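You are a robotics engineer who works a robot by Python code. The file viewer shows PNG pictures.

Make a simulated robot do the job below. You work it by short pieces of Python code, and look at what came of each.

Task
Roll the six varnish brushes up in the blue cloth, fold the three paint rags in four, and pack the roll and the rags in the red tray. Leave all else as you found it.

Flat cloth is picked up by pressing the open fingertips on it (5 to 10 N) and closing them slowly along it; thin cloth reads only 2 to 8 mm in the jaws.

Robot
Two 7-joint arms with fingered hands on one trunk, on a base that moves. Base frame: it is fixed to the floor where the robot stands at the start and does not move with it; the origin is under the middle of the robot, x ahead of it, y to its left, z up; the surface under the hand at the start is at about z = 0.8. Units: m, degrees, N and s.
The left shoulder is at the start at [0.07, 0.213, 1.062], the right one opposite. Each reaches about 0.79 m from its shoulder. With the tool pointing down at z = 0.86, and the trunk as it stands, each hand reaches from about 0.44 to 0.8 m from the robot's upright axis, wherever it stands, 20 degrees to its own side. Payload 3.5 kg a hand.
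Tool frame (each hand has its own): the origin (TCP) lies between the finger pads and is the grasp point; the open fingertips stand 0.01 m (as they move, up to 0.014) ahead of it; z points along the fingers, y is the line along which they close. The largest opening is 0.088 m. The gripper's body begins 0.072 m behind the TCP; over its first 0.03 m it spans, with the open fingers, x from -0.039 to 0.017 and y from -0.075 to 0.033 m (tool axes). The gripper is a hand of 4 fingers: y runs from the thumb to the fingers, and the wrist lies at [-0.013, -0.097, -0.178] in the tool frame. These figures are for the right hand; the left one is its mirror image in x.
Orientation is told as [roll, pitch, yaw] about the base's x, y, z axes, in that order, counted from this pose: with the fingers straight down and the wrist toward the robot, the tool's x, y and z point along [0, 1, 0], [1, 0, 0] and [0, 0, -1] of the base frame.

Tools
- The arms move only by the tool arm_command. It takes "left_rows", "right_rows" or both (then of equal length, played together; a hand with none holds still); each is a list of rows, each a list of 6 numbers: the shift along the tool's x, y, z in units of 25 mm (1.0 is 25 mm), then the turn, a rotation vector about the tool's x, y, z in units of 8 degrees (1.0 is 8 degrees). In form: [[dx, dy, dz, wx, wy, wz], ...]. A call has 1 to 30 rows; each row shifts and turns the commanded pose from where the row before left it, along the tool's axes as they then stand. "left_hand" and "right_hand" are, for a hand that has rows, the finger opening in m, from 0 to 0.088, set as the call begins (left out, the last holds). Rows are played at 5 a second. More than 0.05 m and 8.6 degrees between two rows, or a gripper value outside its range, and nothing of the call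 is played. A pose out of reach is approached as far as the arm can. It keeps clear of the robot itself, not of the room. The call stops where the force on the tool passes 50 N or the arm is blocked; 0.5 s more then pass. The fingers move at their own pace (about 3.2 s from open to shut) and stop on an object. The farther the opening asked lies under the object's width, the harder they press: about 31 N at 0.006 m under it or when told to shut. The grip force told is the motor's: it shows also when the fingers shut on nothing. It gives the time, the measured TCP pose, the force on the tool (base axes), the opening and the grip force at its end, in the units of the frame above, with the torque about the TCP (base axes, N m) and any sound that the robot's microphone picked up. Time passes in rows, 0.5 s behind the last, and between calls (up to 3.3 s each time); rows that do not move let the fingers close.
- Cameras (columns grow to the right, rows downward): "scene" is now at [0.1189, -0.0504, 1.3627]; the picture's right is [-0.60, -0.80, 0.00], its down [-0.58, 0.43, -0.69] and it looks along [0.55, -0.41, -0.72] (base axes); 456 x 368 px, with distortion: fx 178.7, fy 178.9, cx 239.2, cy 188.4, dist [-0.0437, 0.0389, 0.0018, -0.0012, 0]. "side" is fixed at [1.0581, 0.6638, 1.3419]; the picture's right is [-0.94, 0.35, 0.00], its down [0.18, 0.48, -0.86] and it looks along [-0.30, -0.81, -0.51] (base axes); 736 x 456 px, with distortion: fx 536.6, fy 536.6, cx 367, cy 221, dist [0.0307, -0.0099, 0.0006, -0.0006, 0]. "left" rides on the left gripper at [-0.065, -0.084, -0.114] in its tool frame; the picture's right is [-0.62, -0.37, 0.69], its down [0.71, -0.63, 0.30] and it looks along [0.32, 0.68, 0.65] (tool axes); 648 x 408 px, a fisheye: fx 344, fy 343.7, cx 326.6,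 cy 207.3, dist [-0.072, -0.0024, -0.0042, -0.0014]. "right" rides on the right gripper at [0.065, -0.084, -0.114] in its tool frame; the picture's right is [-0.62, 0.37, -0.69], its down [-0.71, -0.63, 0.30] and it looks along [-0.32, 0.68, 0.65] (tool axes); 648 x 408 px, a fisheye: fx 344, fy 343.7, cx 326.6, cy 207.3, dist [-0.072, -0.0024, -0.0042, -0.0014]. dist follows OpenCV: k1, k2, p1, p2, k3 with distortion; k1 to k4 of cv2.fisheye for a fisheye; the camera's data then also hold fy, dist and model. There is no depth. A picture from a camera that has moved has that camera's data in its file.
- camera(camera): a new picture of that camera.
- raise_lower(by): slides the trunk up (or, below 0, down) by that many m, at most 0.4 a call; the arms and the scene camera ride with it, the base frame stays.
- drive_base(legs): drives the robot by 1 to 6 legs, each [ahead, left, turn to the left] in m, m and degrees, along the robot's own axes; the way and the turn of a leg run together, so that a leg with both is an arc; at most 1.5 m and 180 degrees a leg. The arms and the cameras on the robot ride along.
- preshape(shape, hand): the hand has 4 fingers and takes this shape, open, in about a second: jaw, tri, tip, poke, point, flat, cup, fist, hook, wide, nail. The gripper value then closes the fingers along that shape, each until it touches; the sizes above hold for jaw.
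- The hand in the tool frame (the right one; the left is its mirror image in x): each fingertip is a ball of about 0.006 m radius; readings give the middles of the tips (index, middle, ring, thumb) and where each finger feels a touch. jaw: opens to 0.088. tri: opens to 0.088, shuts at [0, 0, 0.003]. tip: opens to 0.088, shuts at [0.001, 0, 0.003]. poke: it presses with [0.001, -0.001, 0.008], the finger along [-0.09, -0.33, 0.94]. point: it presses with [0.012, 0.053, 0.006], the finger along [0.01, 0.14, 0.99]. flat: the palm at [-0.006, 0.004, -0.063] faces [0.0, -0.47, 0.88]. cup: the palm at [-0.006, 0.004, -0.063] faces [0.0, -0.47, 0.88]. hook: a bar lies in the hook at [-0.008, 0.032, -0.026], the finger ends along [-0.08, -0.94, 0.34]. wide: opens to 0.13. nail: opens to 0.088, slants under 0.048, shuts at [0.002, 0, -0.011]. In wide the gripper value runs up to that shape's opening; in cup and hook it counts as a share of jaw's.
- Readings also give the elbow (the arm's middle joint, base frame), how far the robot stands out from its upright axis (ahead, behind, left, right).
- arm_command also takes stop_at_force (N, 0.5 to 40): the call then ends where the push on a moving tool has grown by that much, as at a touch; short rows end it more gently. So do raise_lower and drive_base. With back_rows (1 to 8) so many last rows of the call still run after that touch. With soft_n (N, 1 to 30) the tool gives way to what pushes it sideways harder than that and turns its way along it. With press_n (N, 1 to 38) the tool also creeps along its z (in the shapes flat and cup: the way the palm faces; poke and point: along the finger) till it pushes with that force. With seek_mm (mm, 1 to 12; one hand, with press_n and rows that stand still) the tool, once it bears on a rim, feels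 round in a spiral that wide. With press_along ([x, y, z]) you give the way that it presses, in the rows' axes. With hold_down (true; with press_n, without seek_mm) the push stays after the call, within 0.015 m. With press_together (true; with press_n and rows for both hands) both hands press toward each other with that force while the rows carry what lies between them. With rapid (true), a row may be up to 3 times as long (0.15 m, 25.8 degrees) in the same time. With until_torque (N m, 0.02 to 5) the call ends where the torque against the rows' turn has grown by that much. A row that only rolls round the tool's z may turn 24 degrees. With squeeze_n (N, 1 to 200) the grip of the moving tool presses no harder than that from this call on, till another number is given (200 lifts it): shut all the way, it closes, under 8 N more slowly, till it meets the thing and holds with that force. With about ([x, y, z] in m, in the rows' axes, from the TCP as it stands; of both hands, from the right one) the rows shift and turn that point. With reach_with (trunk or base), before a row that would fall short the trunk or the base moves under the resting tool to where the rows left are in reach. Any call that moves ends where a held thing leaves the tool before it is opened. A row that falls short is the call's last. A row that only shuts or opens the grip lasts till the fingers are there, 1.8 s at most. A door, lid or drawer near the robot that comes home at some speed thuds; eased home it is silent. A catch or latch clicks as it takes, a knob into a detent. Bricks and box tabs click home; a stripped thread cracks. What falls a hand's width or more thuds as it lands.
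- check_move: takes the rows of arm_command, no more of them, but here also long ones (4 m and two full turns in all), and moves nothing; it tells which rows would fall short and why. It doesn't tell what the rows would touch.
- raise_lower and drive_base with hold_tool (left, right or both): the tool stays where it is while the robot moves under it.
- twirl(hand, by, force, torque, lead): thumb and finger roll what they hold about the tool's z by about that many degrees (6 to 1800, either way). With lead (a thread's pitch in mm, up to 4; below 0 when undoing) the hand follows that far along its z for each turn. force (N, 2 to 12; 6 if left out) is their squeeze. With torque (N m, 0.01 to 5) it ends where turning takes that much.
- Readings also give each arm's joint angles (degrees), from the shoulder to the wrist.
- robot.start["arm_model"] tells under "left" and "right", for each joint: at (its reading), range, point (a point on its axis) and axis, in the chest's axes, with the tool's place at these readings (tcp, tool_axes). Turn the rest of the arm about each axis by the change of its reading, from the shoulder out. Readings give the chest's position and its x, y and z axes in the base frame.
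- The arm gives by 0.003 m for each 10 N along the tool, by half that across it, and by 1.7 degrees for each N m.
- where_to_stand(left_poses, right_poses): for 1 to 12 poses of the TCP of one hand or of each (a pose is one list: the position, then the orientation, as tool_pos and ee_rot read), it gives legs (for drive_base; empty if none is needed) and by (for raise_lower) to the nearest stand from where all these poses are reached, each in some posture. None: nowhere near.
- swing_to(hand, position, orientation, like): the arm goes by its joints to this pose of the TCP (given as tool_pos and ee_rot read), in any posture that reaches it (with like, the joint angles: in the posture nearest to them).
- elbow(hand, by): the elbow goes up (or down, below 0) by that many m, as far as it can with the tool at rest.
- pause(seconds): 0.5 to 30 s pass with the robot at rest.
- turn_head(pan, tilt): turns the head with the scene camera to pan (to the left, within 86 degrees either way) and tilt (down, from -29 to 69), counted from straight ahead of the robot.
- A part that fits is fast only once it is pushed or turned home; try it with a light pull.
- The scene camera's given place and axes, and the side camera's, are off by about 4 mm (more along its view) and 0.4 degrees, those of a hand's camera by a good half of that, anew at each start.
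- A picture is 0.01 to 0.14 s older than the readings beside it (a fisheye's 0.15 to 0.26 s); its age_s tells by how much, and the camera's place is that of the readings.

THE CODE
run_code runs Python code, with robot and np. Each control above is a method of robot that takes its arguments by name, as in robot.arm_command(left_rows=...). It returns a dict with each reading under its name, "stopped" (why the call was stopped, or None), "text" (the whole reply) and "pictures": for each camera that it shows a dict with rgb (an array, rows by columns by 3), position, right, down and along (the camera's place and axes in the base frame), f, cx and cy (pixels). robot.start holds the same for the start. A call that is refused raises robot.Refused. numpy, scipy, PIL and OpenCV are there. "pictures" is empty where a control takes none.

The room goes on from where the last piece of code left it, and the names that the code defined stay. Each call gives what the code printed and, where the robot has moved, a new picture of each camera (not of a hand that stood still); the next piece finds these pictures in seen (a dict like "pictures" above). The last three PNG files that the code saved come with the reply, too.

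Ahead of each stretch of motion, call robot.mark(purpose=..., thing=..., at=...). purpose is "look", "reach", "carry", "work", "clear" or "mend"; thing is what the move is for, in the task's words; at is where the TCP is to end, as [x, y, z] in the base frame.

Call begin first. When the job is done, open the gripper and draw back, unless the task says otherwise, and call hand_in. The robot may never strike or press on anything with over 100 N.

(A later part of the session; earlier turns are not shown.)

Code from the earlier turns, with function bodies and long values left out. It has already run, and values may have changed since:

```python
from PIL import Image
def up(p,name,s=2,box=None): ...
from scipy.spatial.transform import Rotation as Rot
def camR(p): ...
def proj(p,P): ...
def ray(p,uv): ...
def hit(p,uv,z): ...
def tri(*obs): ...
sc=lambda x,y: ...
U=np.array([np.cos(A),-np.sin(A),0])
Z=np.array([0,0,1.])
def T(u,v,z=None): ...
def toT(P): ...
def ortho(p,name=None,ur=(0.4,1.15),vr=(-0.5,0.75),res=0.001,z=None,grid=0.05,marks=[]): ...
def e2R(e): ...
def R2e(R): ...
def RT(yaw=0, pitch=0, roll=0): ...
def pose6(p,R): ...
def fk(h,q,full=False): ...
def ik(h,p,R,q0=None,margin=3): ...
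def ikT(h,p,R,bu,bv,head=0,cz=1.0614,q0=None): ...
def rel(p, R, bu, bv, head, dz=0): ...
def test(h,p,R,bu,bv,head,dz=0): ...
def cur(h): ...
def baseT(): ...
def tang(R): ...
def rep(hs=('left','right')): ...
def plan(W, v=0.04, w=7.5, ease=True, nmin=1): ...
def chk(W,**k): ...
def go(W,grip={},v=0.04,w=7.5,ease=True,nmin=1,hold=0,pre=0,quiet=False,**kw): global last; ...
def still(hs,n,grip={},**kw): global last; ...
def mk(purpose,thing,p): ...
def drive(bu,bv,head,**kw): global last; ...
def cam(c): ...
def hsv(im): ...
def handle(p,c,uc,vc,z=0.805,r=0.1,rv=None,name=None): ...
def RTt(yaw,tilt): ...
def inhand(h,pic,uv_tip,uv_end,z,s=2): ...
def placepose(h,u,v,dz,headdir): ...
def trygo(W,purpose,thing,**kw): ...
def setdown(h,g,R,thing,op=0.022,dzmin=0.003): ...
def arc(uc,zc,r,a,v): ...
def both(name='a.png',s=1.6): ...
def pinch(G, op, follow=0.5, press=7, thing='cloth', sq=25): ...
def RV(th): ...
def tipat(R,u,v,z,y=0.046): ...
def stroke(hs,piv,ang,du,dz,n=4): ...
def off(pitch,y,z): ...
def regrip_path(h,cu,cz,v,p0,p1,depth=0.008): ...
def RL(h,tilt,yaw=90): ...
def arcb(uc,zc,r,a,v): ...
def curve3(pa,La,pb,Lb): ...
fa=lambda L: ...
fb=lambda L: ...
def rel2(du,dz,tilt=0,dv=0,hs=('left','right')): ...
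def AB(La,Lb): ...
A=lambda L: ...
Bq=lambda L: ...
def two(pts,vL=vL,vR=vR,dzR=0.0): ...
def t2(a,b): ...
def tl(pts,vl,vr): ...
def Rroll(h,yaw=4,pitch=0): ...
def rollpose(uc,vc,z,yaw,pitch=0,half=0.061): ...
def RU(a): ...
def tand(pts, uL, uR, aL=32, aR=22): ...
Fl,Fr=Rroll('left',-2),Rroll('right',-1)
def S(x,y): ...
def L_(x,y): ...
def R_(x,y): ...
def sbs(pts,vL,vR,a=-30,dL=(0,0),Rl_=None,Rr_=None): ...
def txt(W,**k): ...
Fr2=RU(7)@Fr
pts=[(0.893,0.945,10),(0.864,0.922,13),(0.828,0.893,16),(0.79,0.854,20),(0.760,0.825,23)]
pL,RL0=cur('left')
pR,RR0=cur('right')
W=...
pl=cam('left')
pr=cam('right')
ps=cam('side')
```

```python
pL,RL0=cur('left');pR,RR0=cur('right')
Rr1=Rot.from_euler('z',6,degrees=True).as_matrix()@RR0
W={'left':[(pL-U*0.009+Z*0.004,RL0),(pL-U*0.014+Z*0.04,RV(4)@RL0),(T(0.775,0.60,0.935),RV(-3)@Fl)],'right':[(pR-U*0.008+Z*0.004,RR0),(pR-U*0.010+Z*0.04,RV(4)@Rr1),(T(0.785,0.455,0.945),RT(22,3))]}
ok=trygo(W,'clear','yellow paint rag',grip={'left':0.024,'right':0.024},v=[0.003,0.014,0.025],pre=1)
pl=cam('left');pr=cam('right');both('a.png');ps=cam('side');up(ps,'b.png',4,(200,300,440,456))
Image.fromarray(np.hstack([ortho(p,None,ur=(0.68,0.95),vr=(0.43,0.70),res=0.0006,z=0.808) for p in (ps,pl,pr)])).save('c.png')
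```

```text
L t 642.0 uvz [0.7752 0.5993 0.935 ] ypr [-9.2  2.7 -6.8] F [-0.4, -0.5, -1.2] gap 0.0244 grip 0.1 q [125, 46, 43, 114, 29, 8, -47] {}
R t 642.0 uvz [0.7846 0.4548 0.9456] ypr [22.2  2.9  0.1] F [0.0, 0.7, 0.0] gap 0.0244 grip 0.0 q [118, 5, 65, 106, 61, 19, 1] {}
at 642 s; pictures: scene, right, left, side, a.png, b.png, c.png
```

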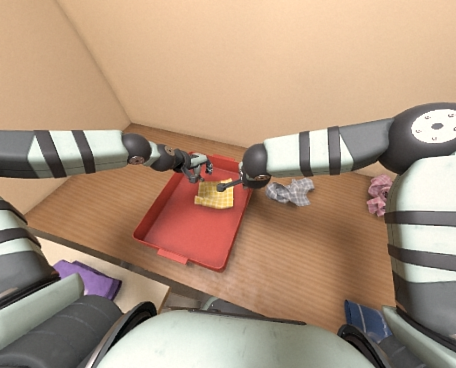

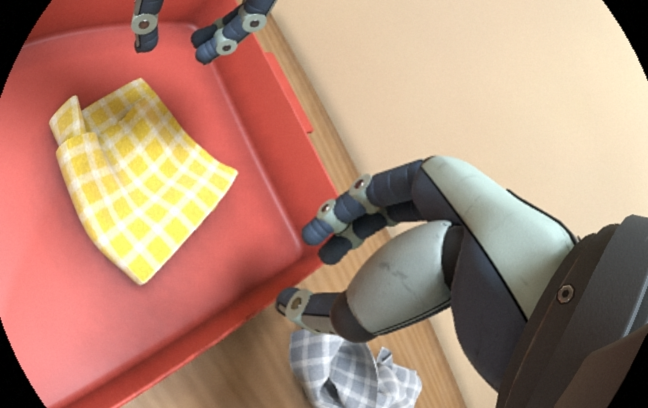

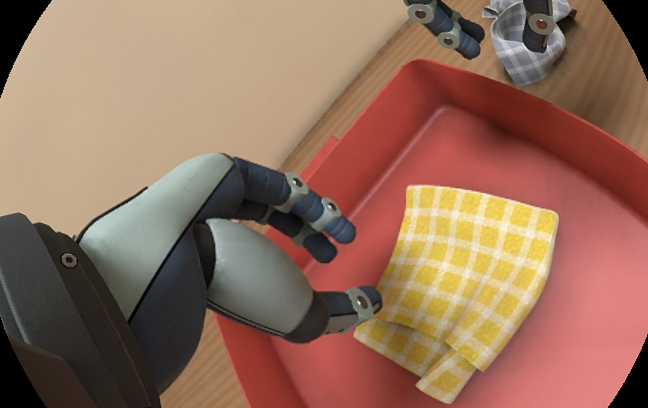

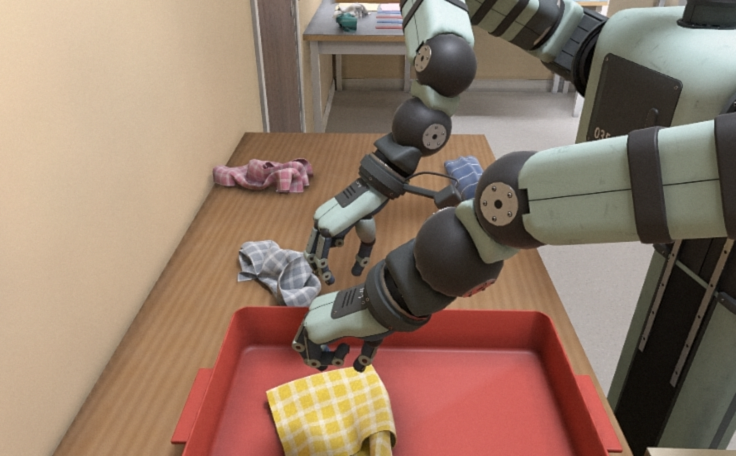

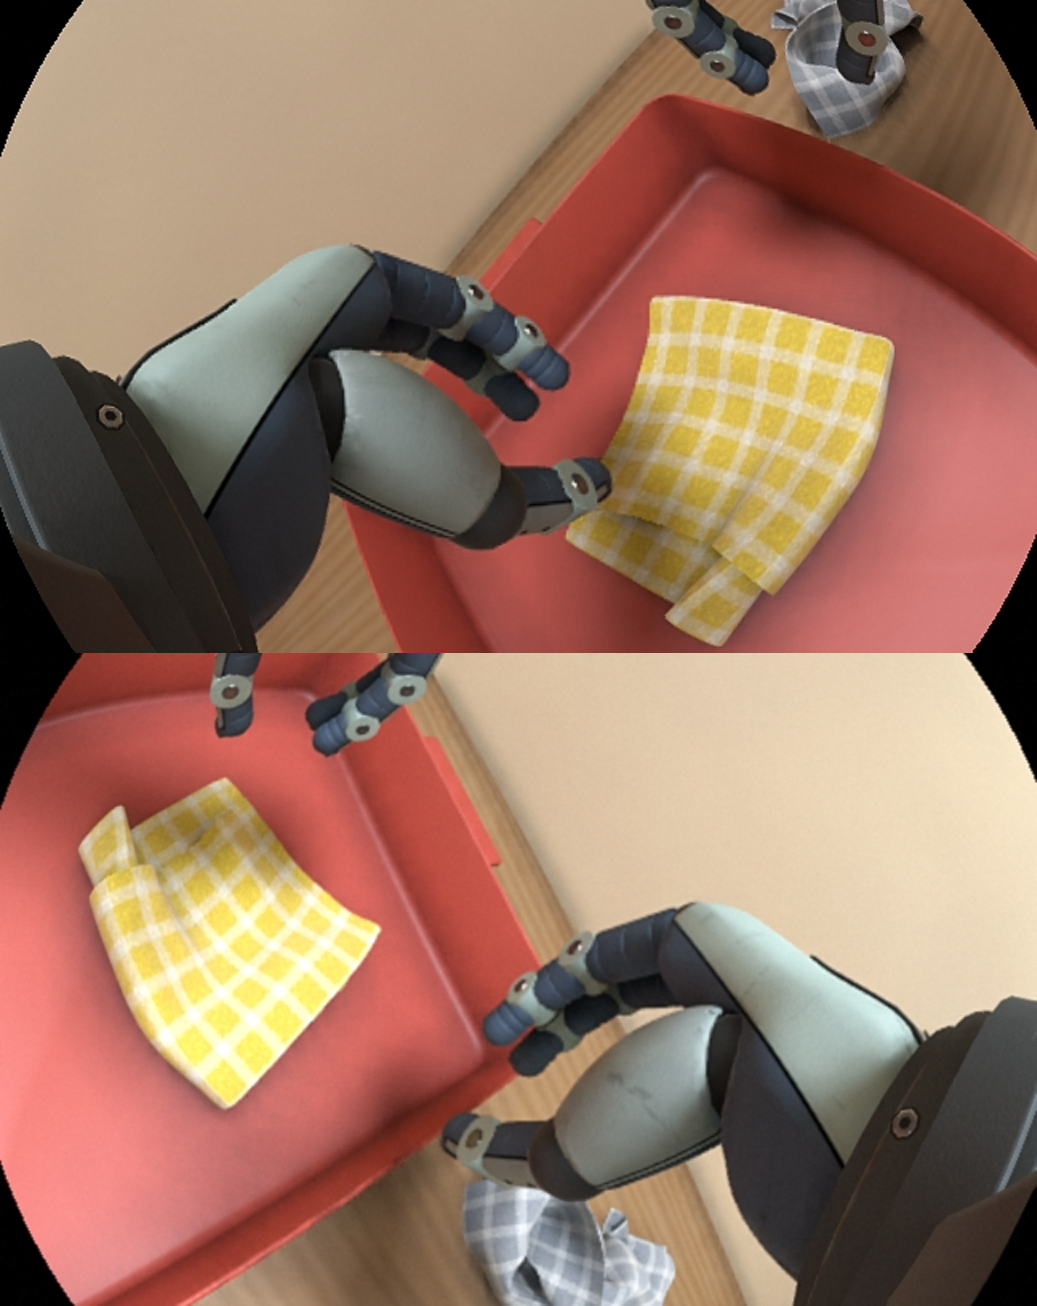

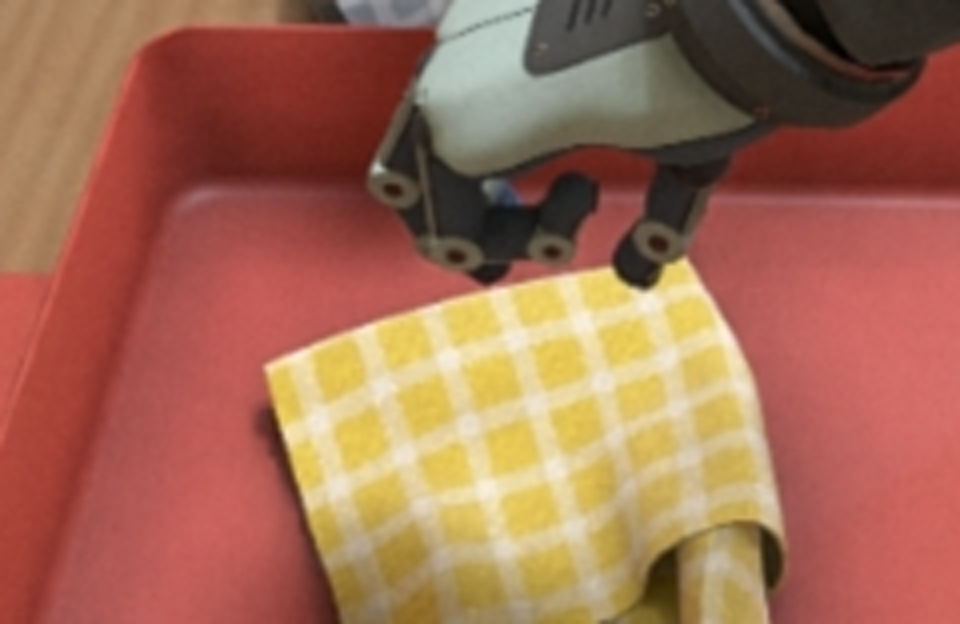

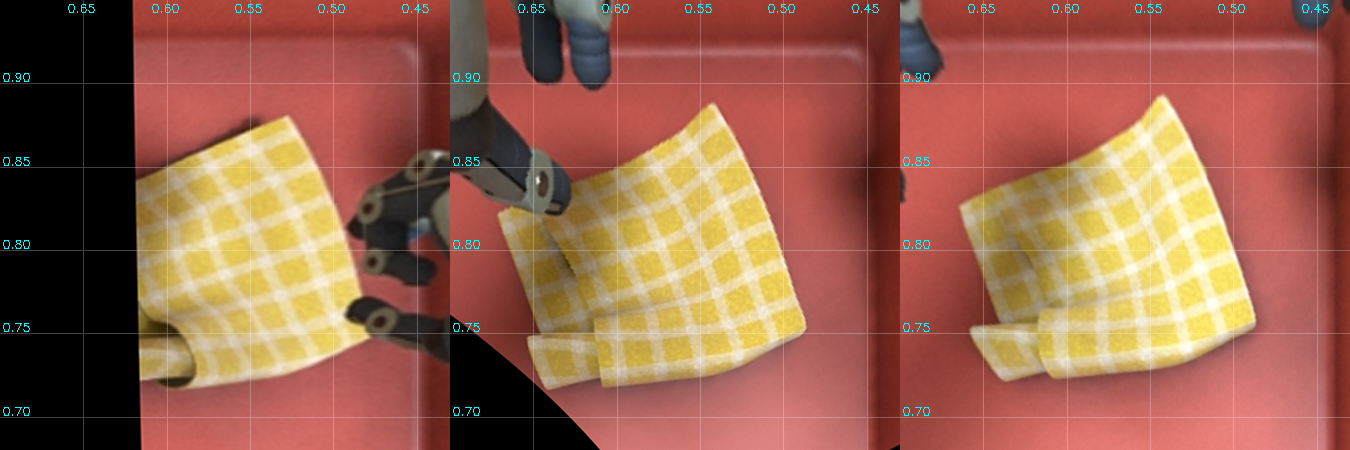

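```python
for nm,a,b in [('inner apex',(668,616),(122,806)),('outer apex',(712,545),(152,866)),('inner corner',(567,538),(226,778)),('crease far',(652,297),(380,930)),('crease near',(892,343),(228,1107)),('outer near',(772,594),(91,895))]:
    print(nm,t2(a,b))
```

```text
inner apex (array([0.746 , 0.6461, 0.8222]), array([0.0033, 0.0033]))
outer apex (array([0.7605, 0.6122, 0.8106]), array([0.0029, 0.0029]))
inner corner (array([0.8393, 0.6813, 0.7817]), array([0.0034, 0.0034]))
crease far (array([0.8921, 0.5407, 0.8057]), array([0.0018, 0.0018]))
crease near (array([0.7539, 0.4863, 0.8099]), array([0.0024, 0.0024]))
outer near (array([0.7212, 0.6069, 0.8098]), array([0.0032, 0.0032]))
at 642 s; pictures: none, as the robot has not moved
```

```python
R1=RT(22,-7);p1=T(0.7985,0.612,0.8225)
W={'left':[(T(0.80,0.612,0.87),RT(14,-5)),(p1,R1)]}
ok=trygo(W,'mend','yellow paint rag',grip={'left':0.036},v=[0.025,0.012])
if ok:
    still(['left'],4,press_n=3,hold_down=True)
    pl=cam('left');pr=cam('right');both('a.png')
```

```text
L t 645.1 uvz [0.7985 0.6133 0.8221] ypr [21.8 -6.9 -0.2] F [0.0, -0.7, -0.9] gap 0.0358 grip 0.0 q [108, 25, 44, 97, 45, 18, -12] {}
L t 646.4 uvz [0.7989 0.6126 0.8182] ypr [21.7 -6.6 -0.2] F [-0.7, -0.8, 3.0] gap 0.0358 grip 0.1 q [107, 25, 44, 97, 44, 18, -12] {}
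at 646 s; pictures: scene, left, side, a.png
```

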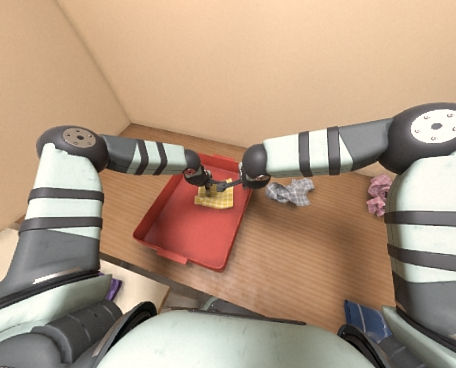

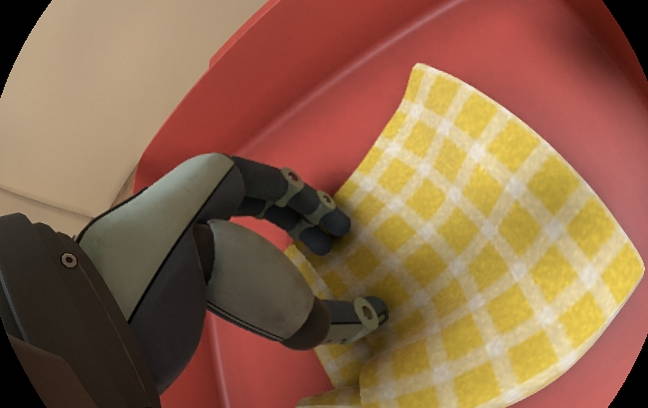

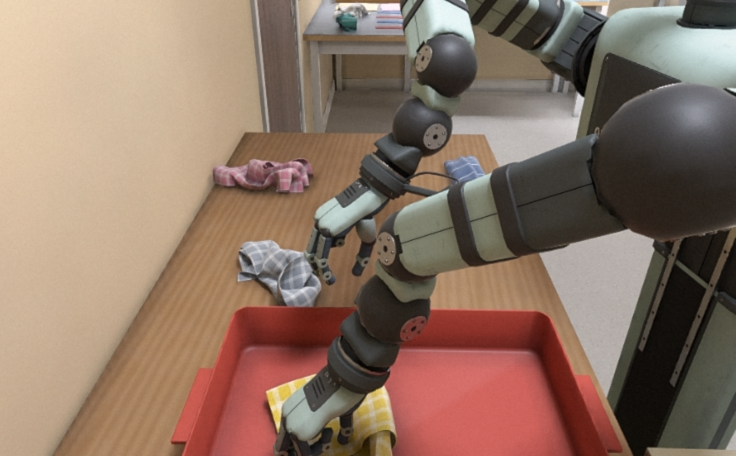

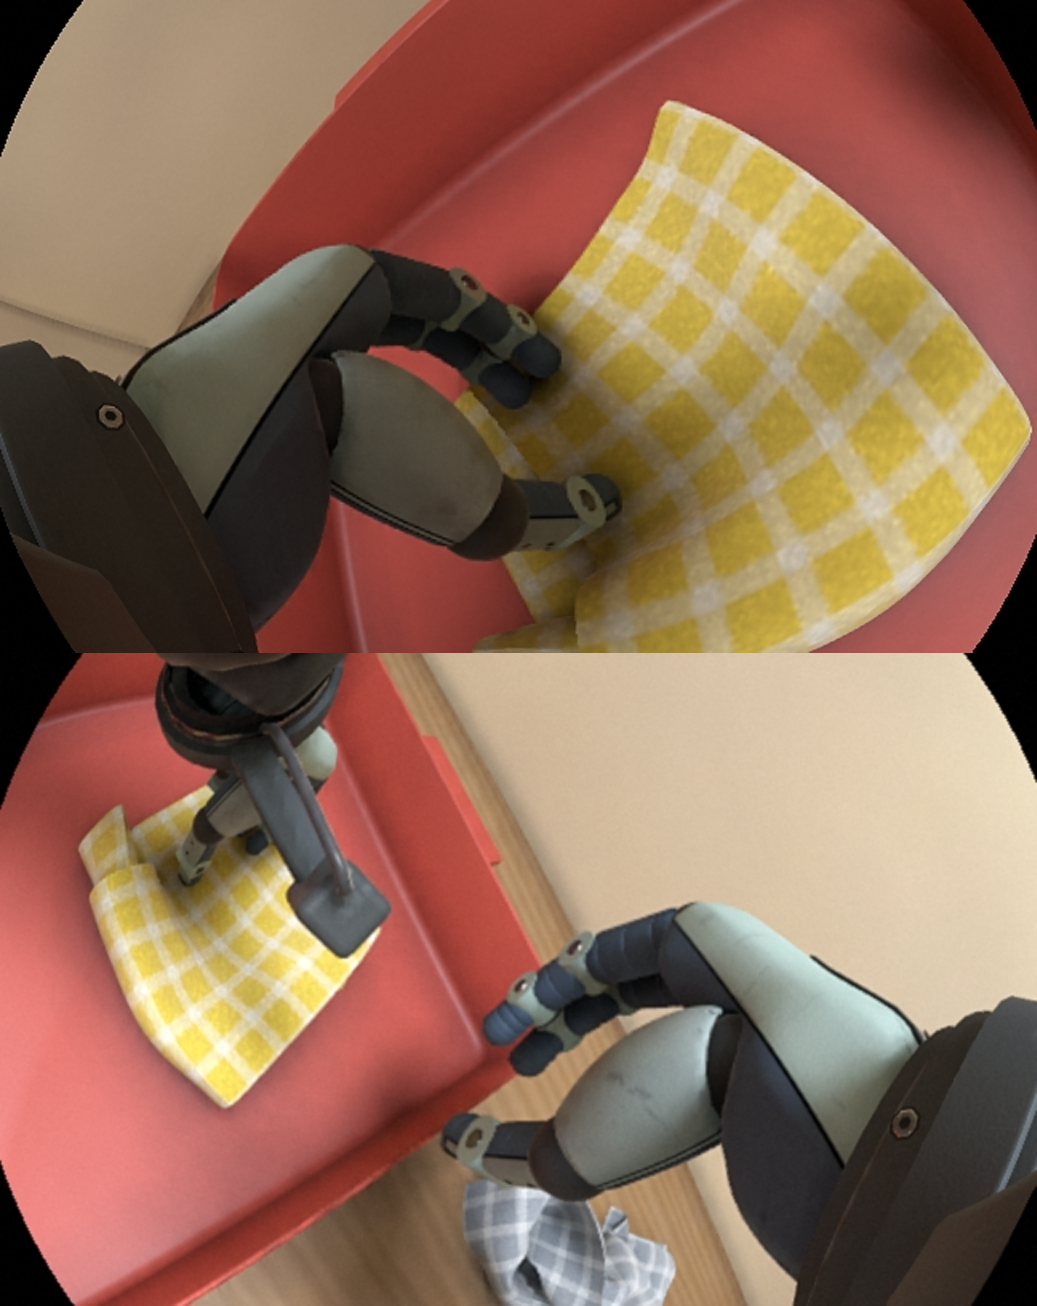

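```python
p0,R0_=cur('left')
mk('mend','yellow paint rag',T(0.811,0.6015,0.818))
go({'left':[(T(0.811,0.602,toT(p0)[2]+0.0005),RT(3,-5))]},grip={'left':0.086},nmin=9,ease=False,hold=1,press_n=2.5)
pl=cam('left');pr=cam('right');both('a.png');ps=cam('side');up(ps,'b.png',4,(200,300,440,456))
```

```text
L t 648.9 uvz [0.8119 0.6025 0.8191] ypr [ 3.5 -4.7 -0.1] F [0.3, -0.2, 2.6] gap 0.0842 grip 0.2 q [108, 27, 41, 96, 30, 15, -33] {}
at 649 s; pictures: scene, left, side, a.png, b.png
```

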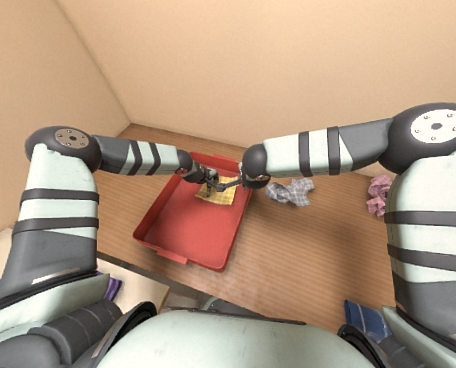

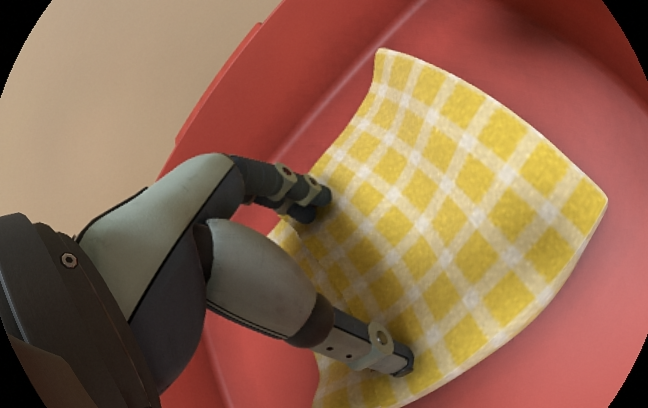

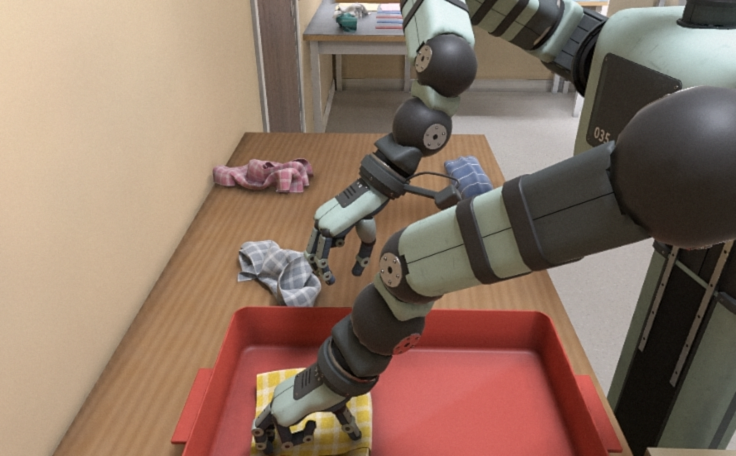

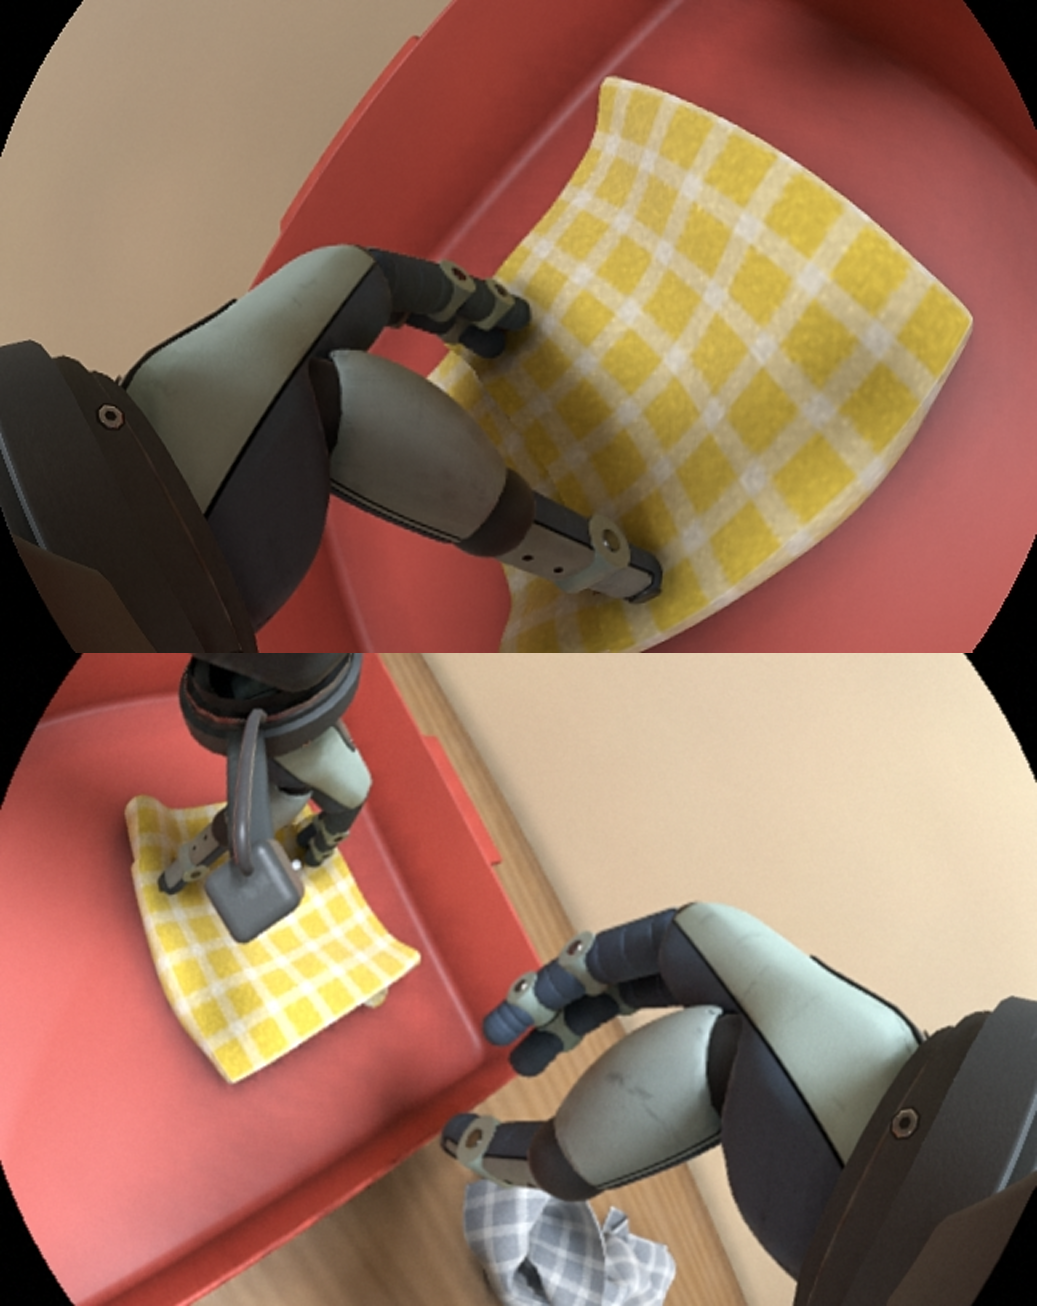

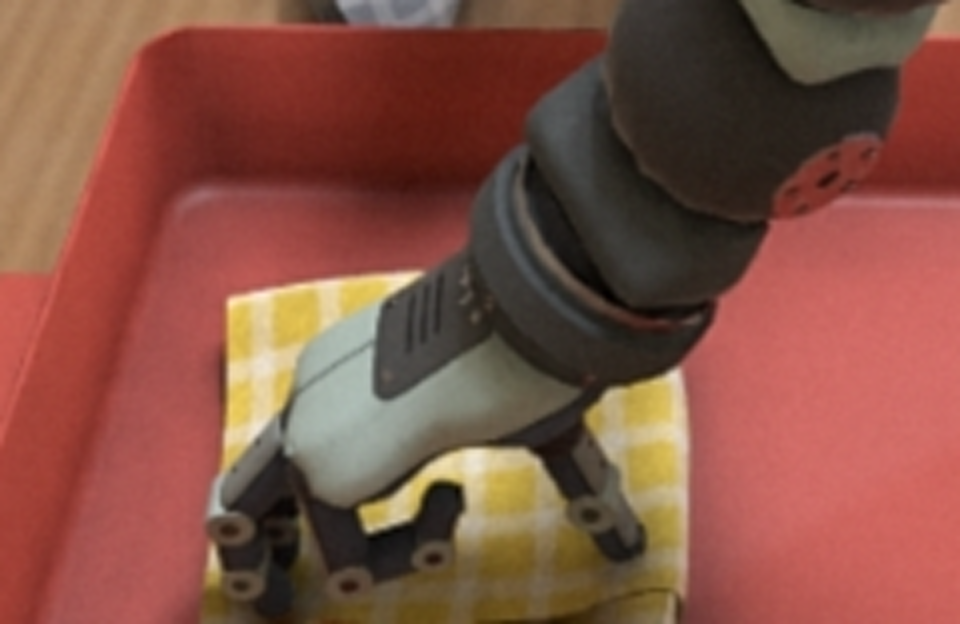

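```python
p0,R0_=cur('left')
W={'left':[(p0+Z*0.03,R0_),(T(0.80,0.66,0.935),RT(-25))]}
ok=trygo(W,'clear','yellow paint rag',v=[0.012,0.03])
pl=cam('left');pr=cam('right');ps=cam('side');pc=cam('scene')
up(pr,'a.png',5,(60,70,280,290));up(pl,'b.png',3,(300,60,648,408));up(ps,'c.png',6,(220,340,400,456))
```

```text
L t 650.9 uvz [0.7997 0.6594 0.9329] ypr [-25.2  -0.4  -0.2] F [-0.7, -0.9, -1.0] gap 0.0846 grip 0.1 q [127, 42, 34, 98, 21, -12, -68] {}
at 651 s; pictures: scene, left, side, a.png, b.png, c.png
```

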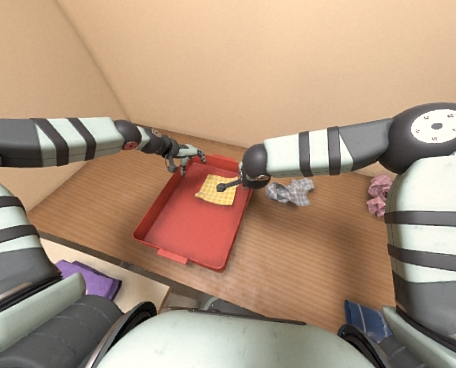

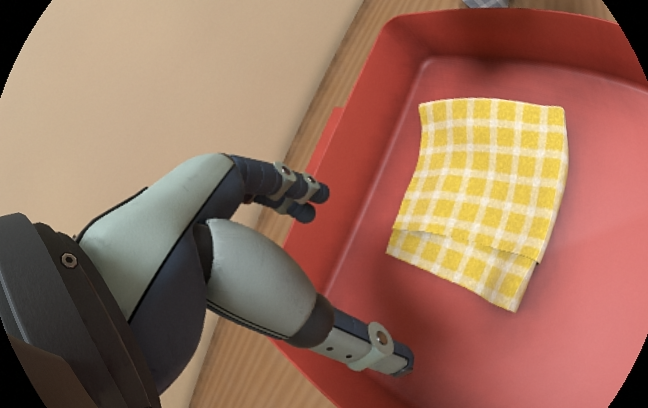

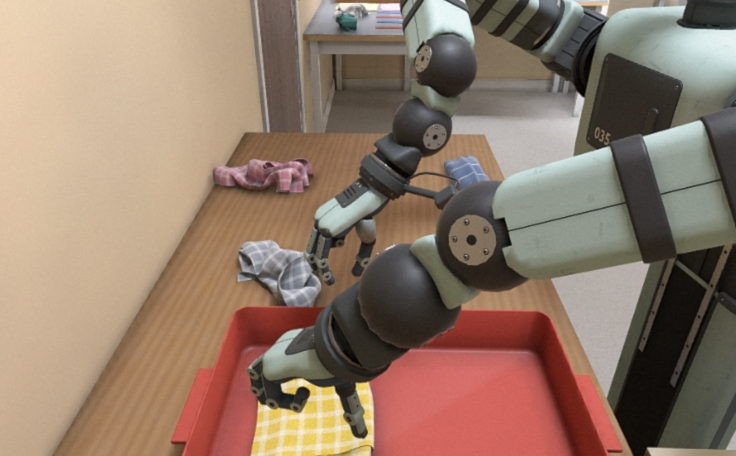

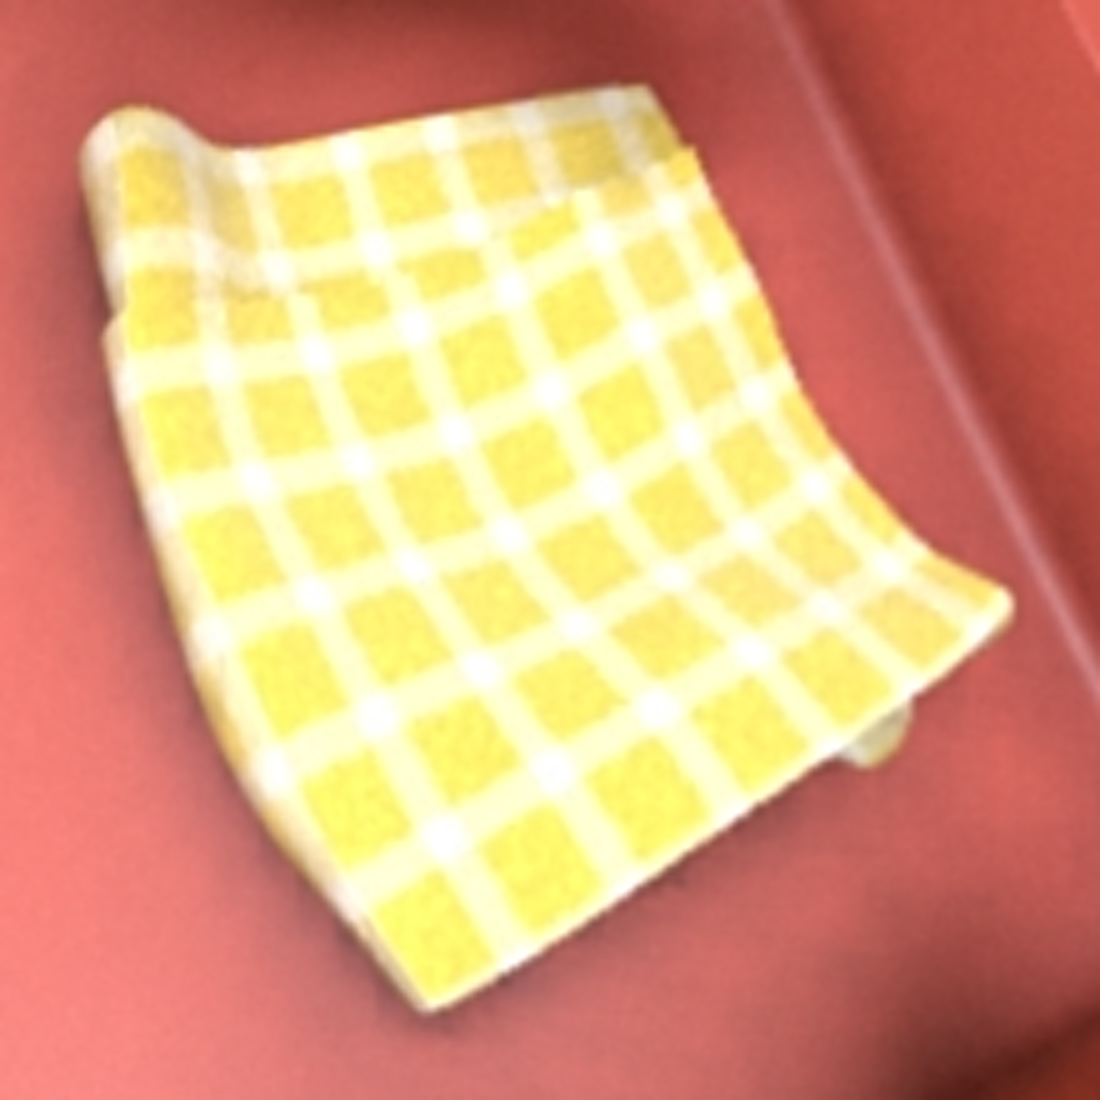

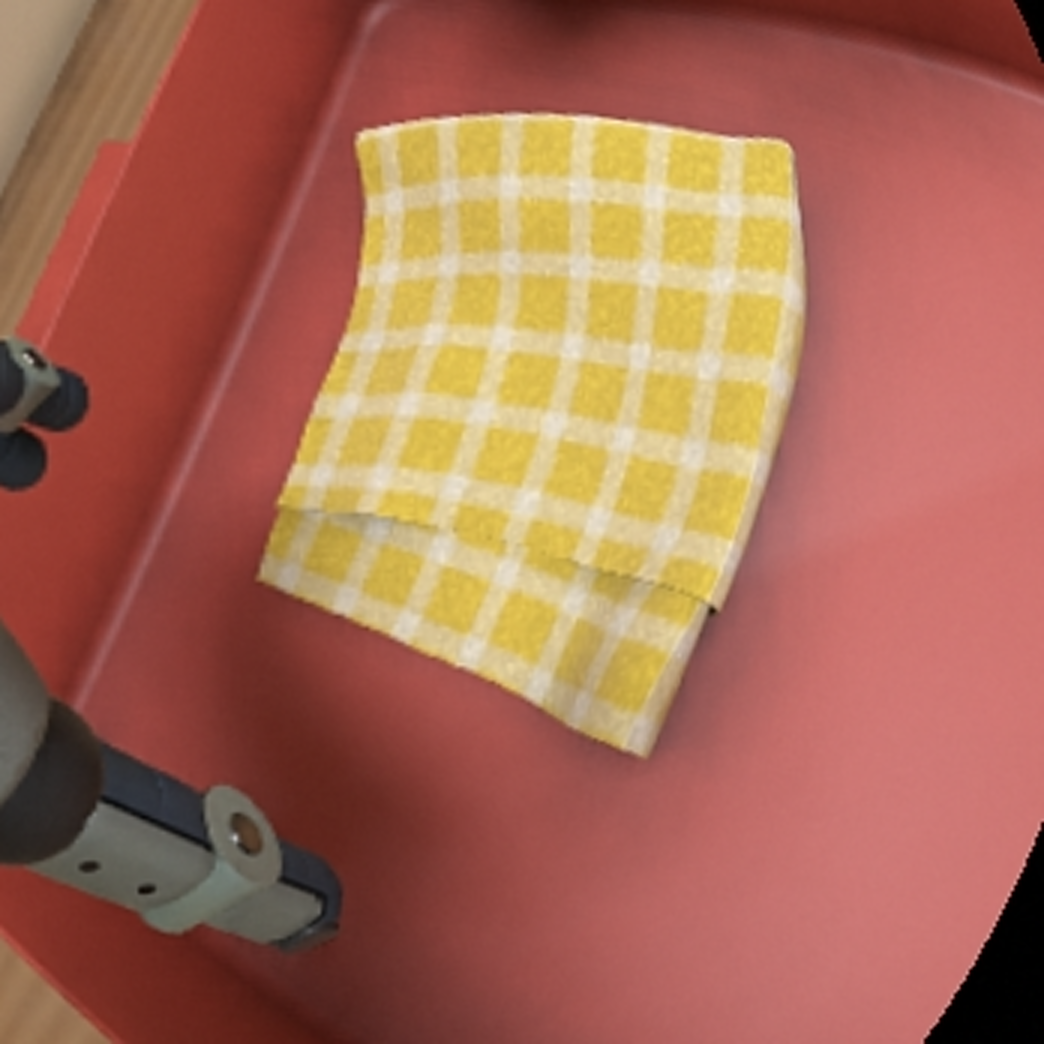

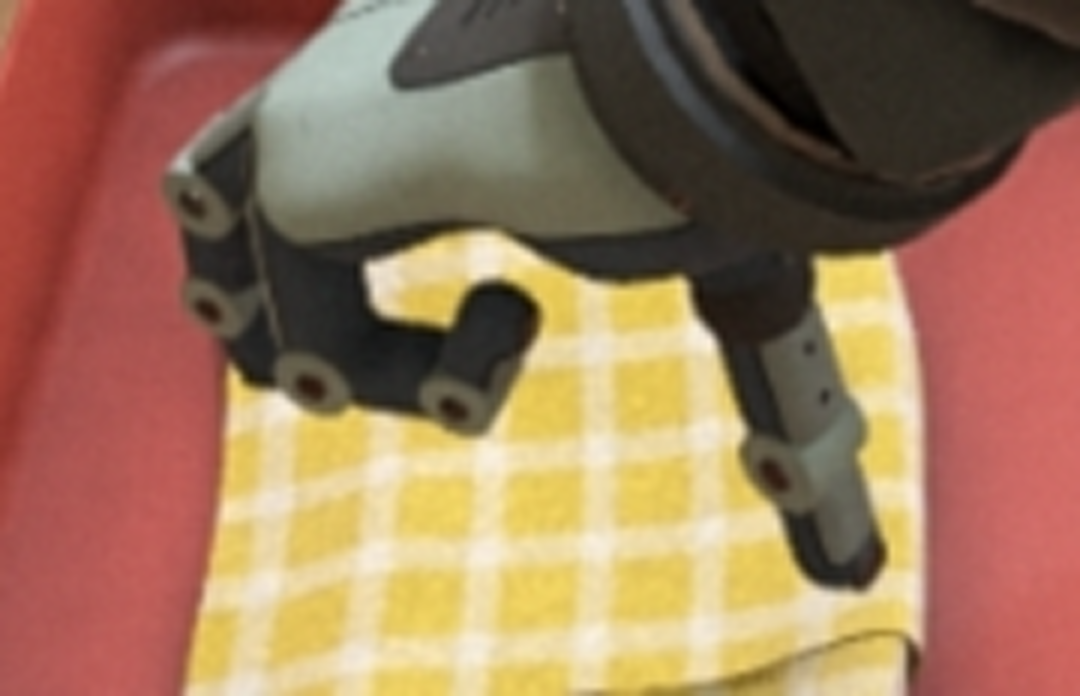

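```python
up(ps,'a.png',10,(225,230,335,315));up(pc,'b.png',14,(255,165,325,220));up(pr,'c.png',6,(270,300,440,408))
PG=dict(ps=ps,pc=pc,pr=pr,pl=pl)
```

```text
at 651 s; pictures: a.png, b.png, c.png
```

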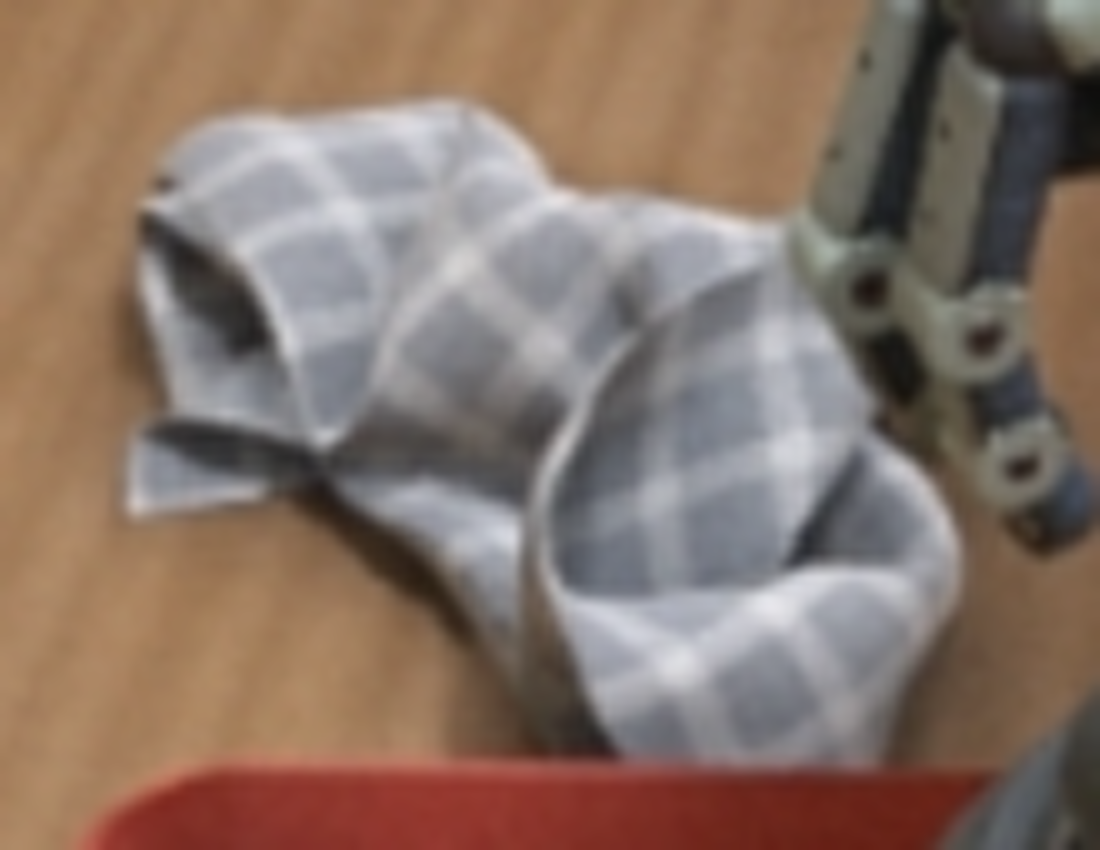

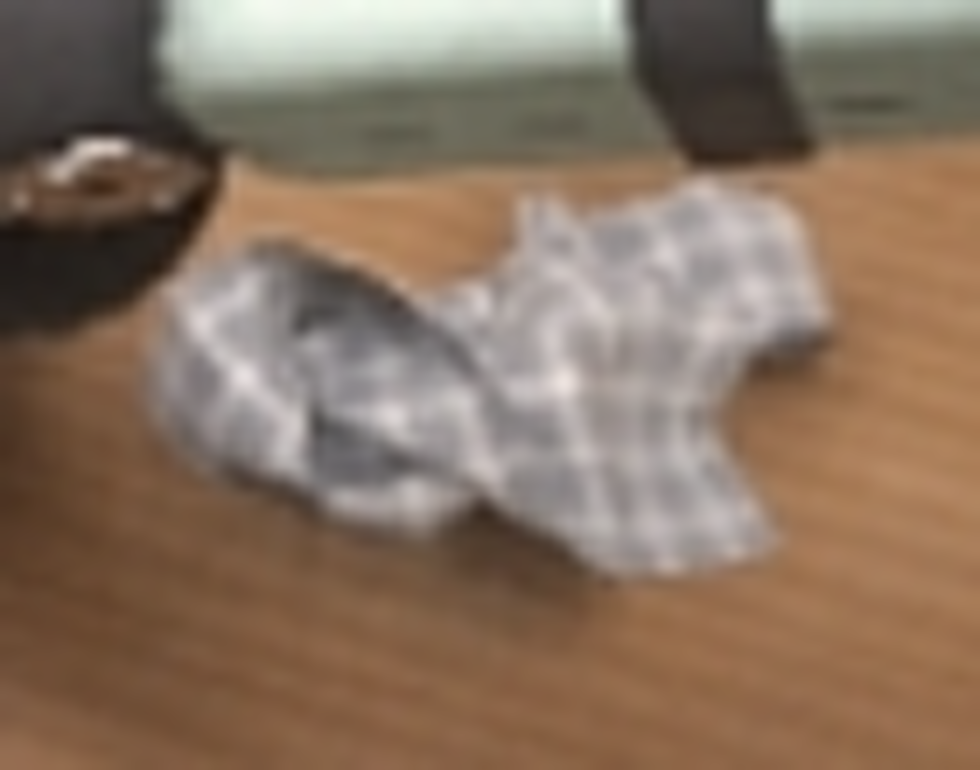

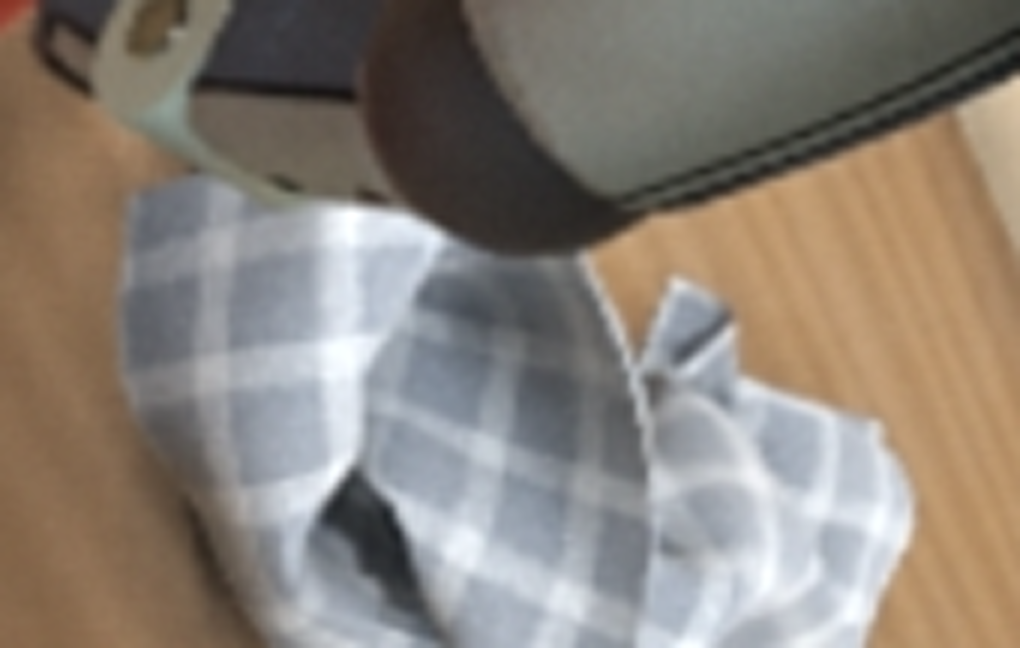

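```python
mk('reach','gray paint rag',T(0.86,0.21,0.83))
drive(0.275,0.21,0)
rep()
pl=cam('left');pr=cam('right');ps=cam('side');pc=cam('scene');both('a.png');up(ps,'b.png',8,(225,215,355,315));up(pc,'c.png',8,(190,130,310,220))
```

```text
base [ 0.2748  0.2114 -0.2   ] None chest z 1.1474
L t 652.7 uvz [0.8358 0.4308 0.9329] ypr [-38.1  -0.4  -0.2] F [-0.5, -0.5, -0.8] gap 0.0846 grip 0.0 q [127, 42, 34, 98, 21, -12, -68] {}
R t 652.7 uvz [0.7747 0.2356 0.9452] ypr [ 9.2  3.1 -0.2] F [0.0, 1.1, 0.1] gap 0.0244 grip 0.1 q [118, 5, 65, 106, 62, 19, 1] {}
at 653 s; pictures: scene, right, left, side, a.png, b.png, c.png
```

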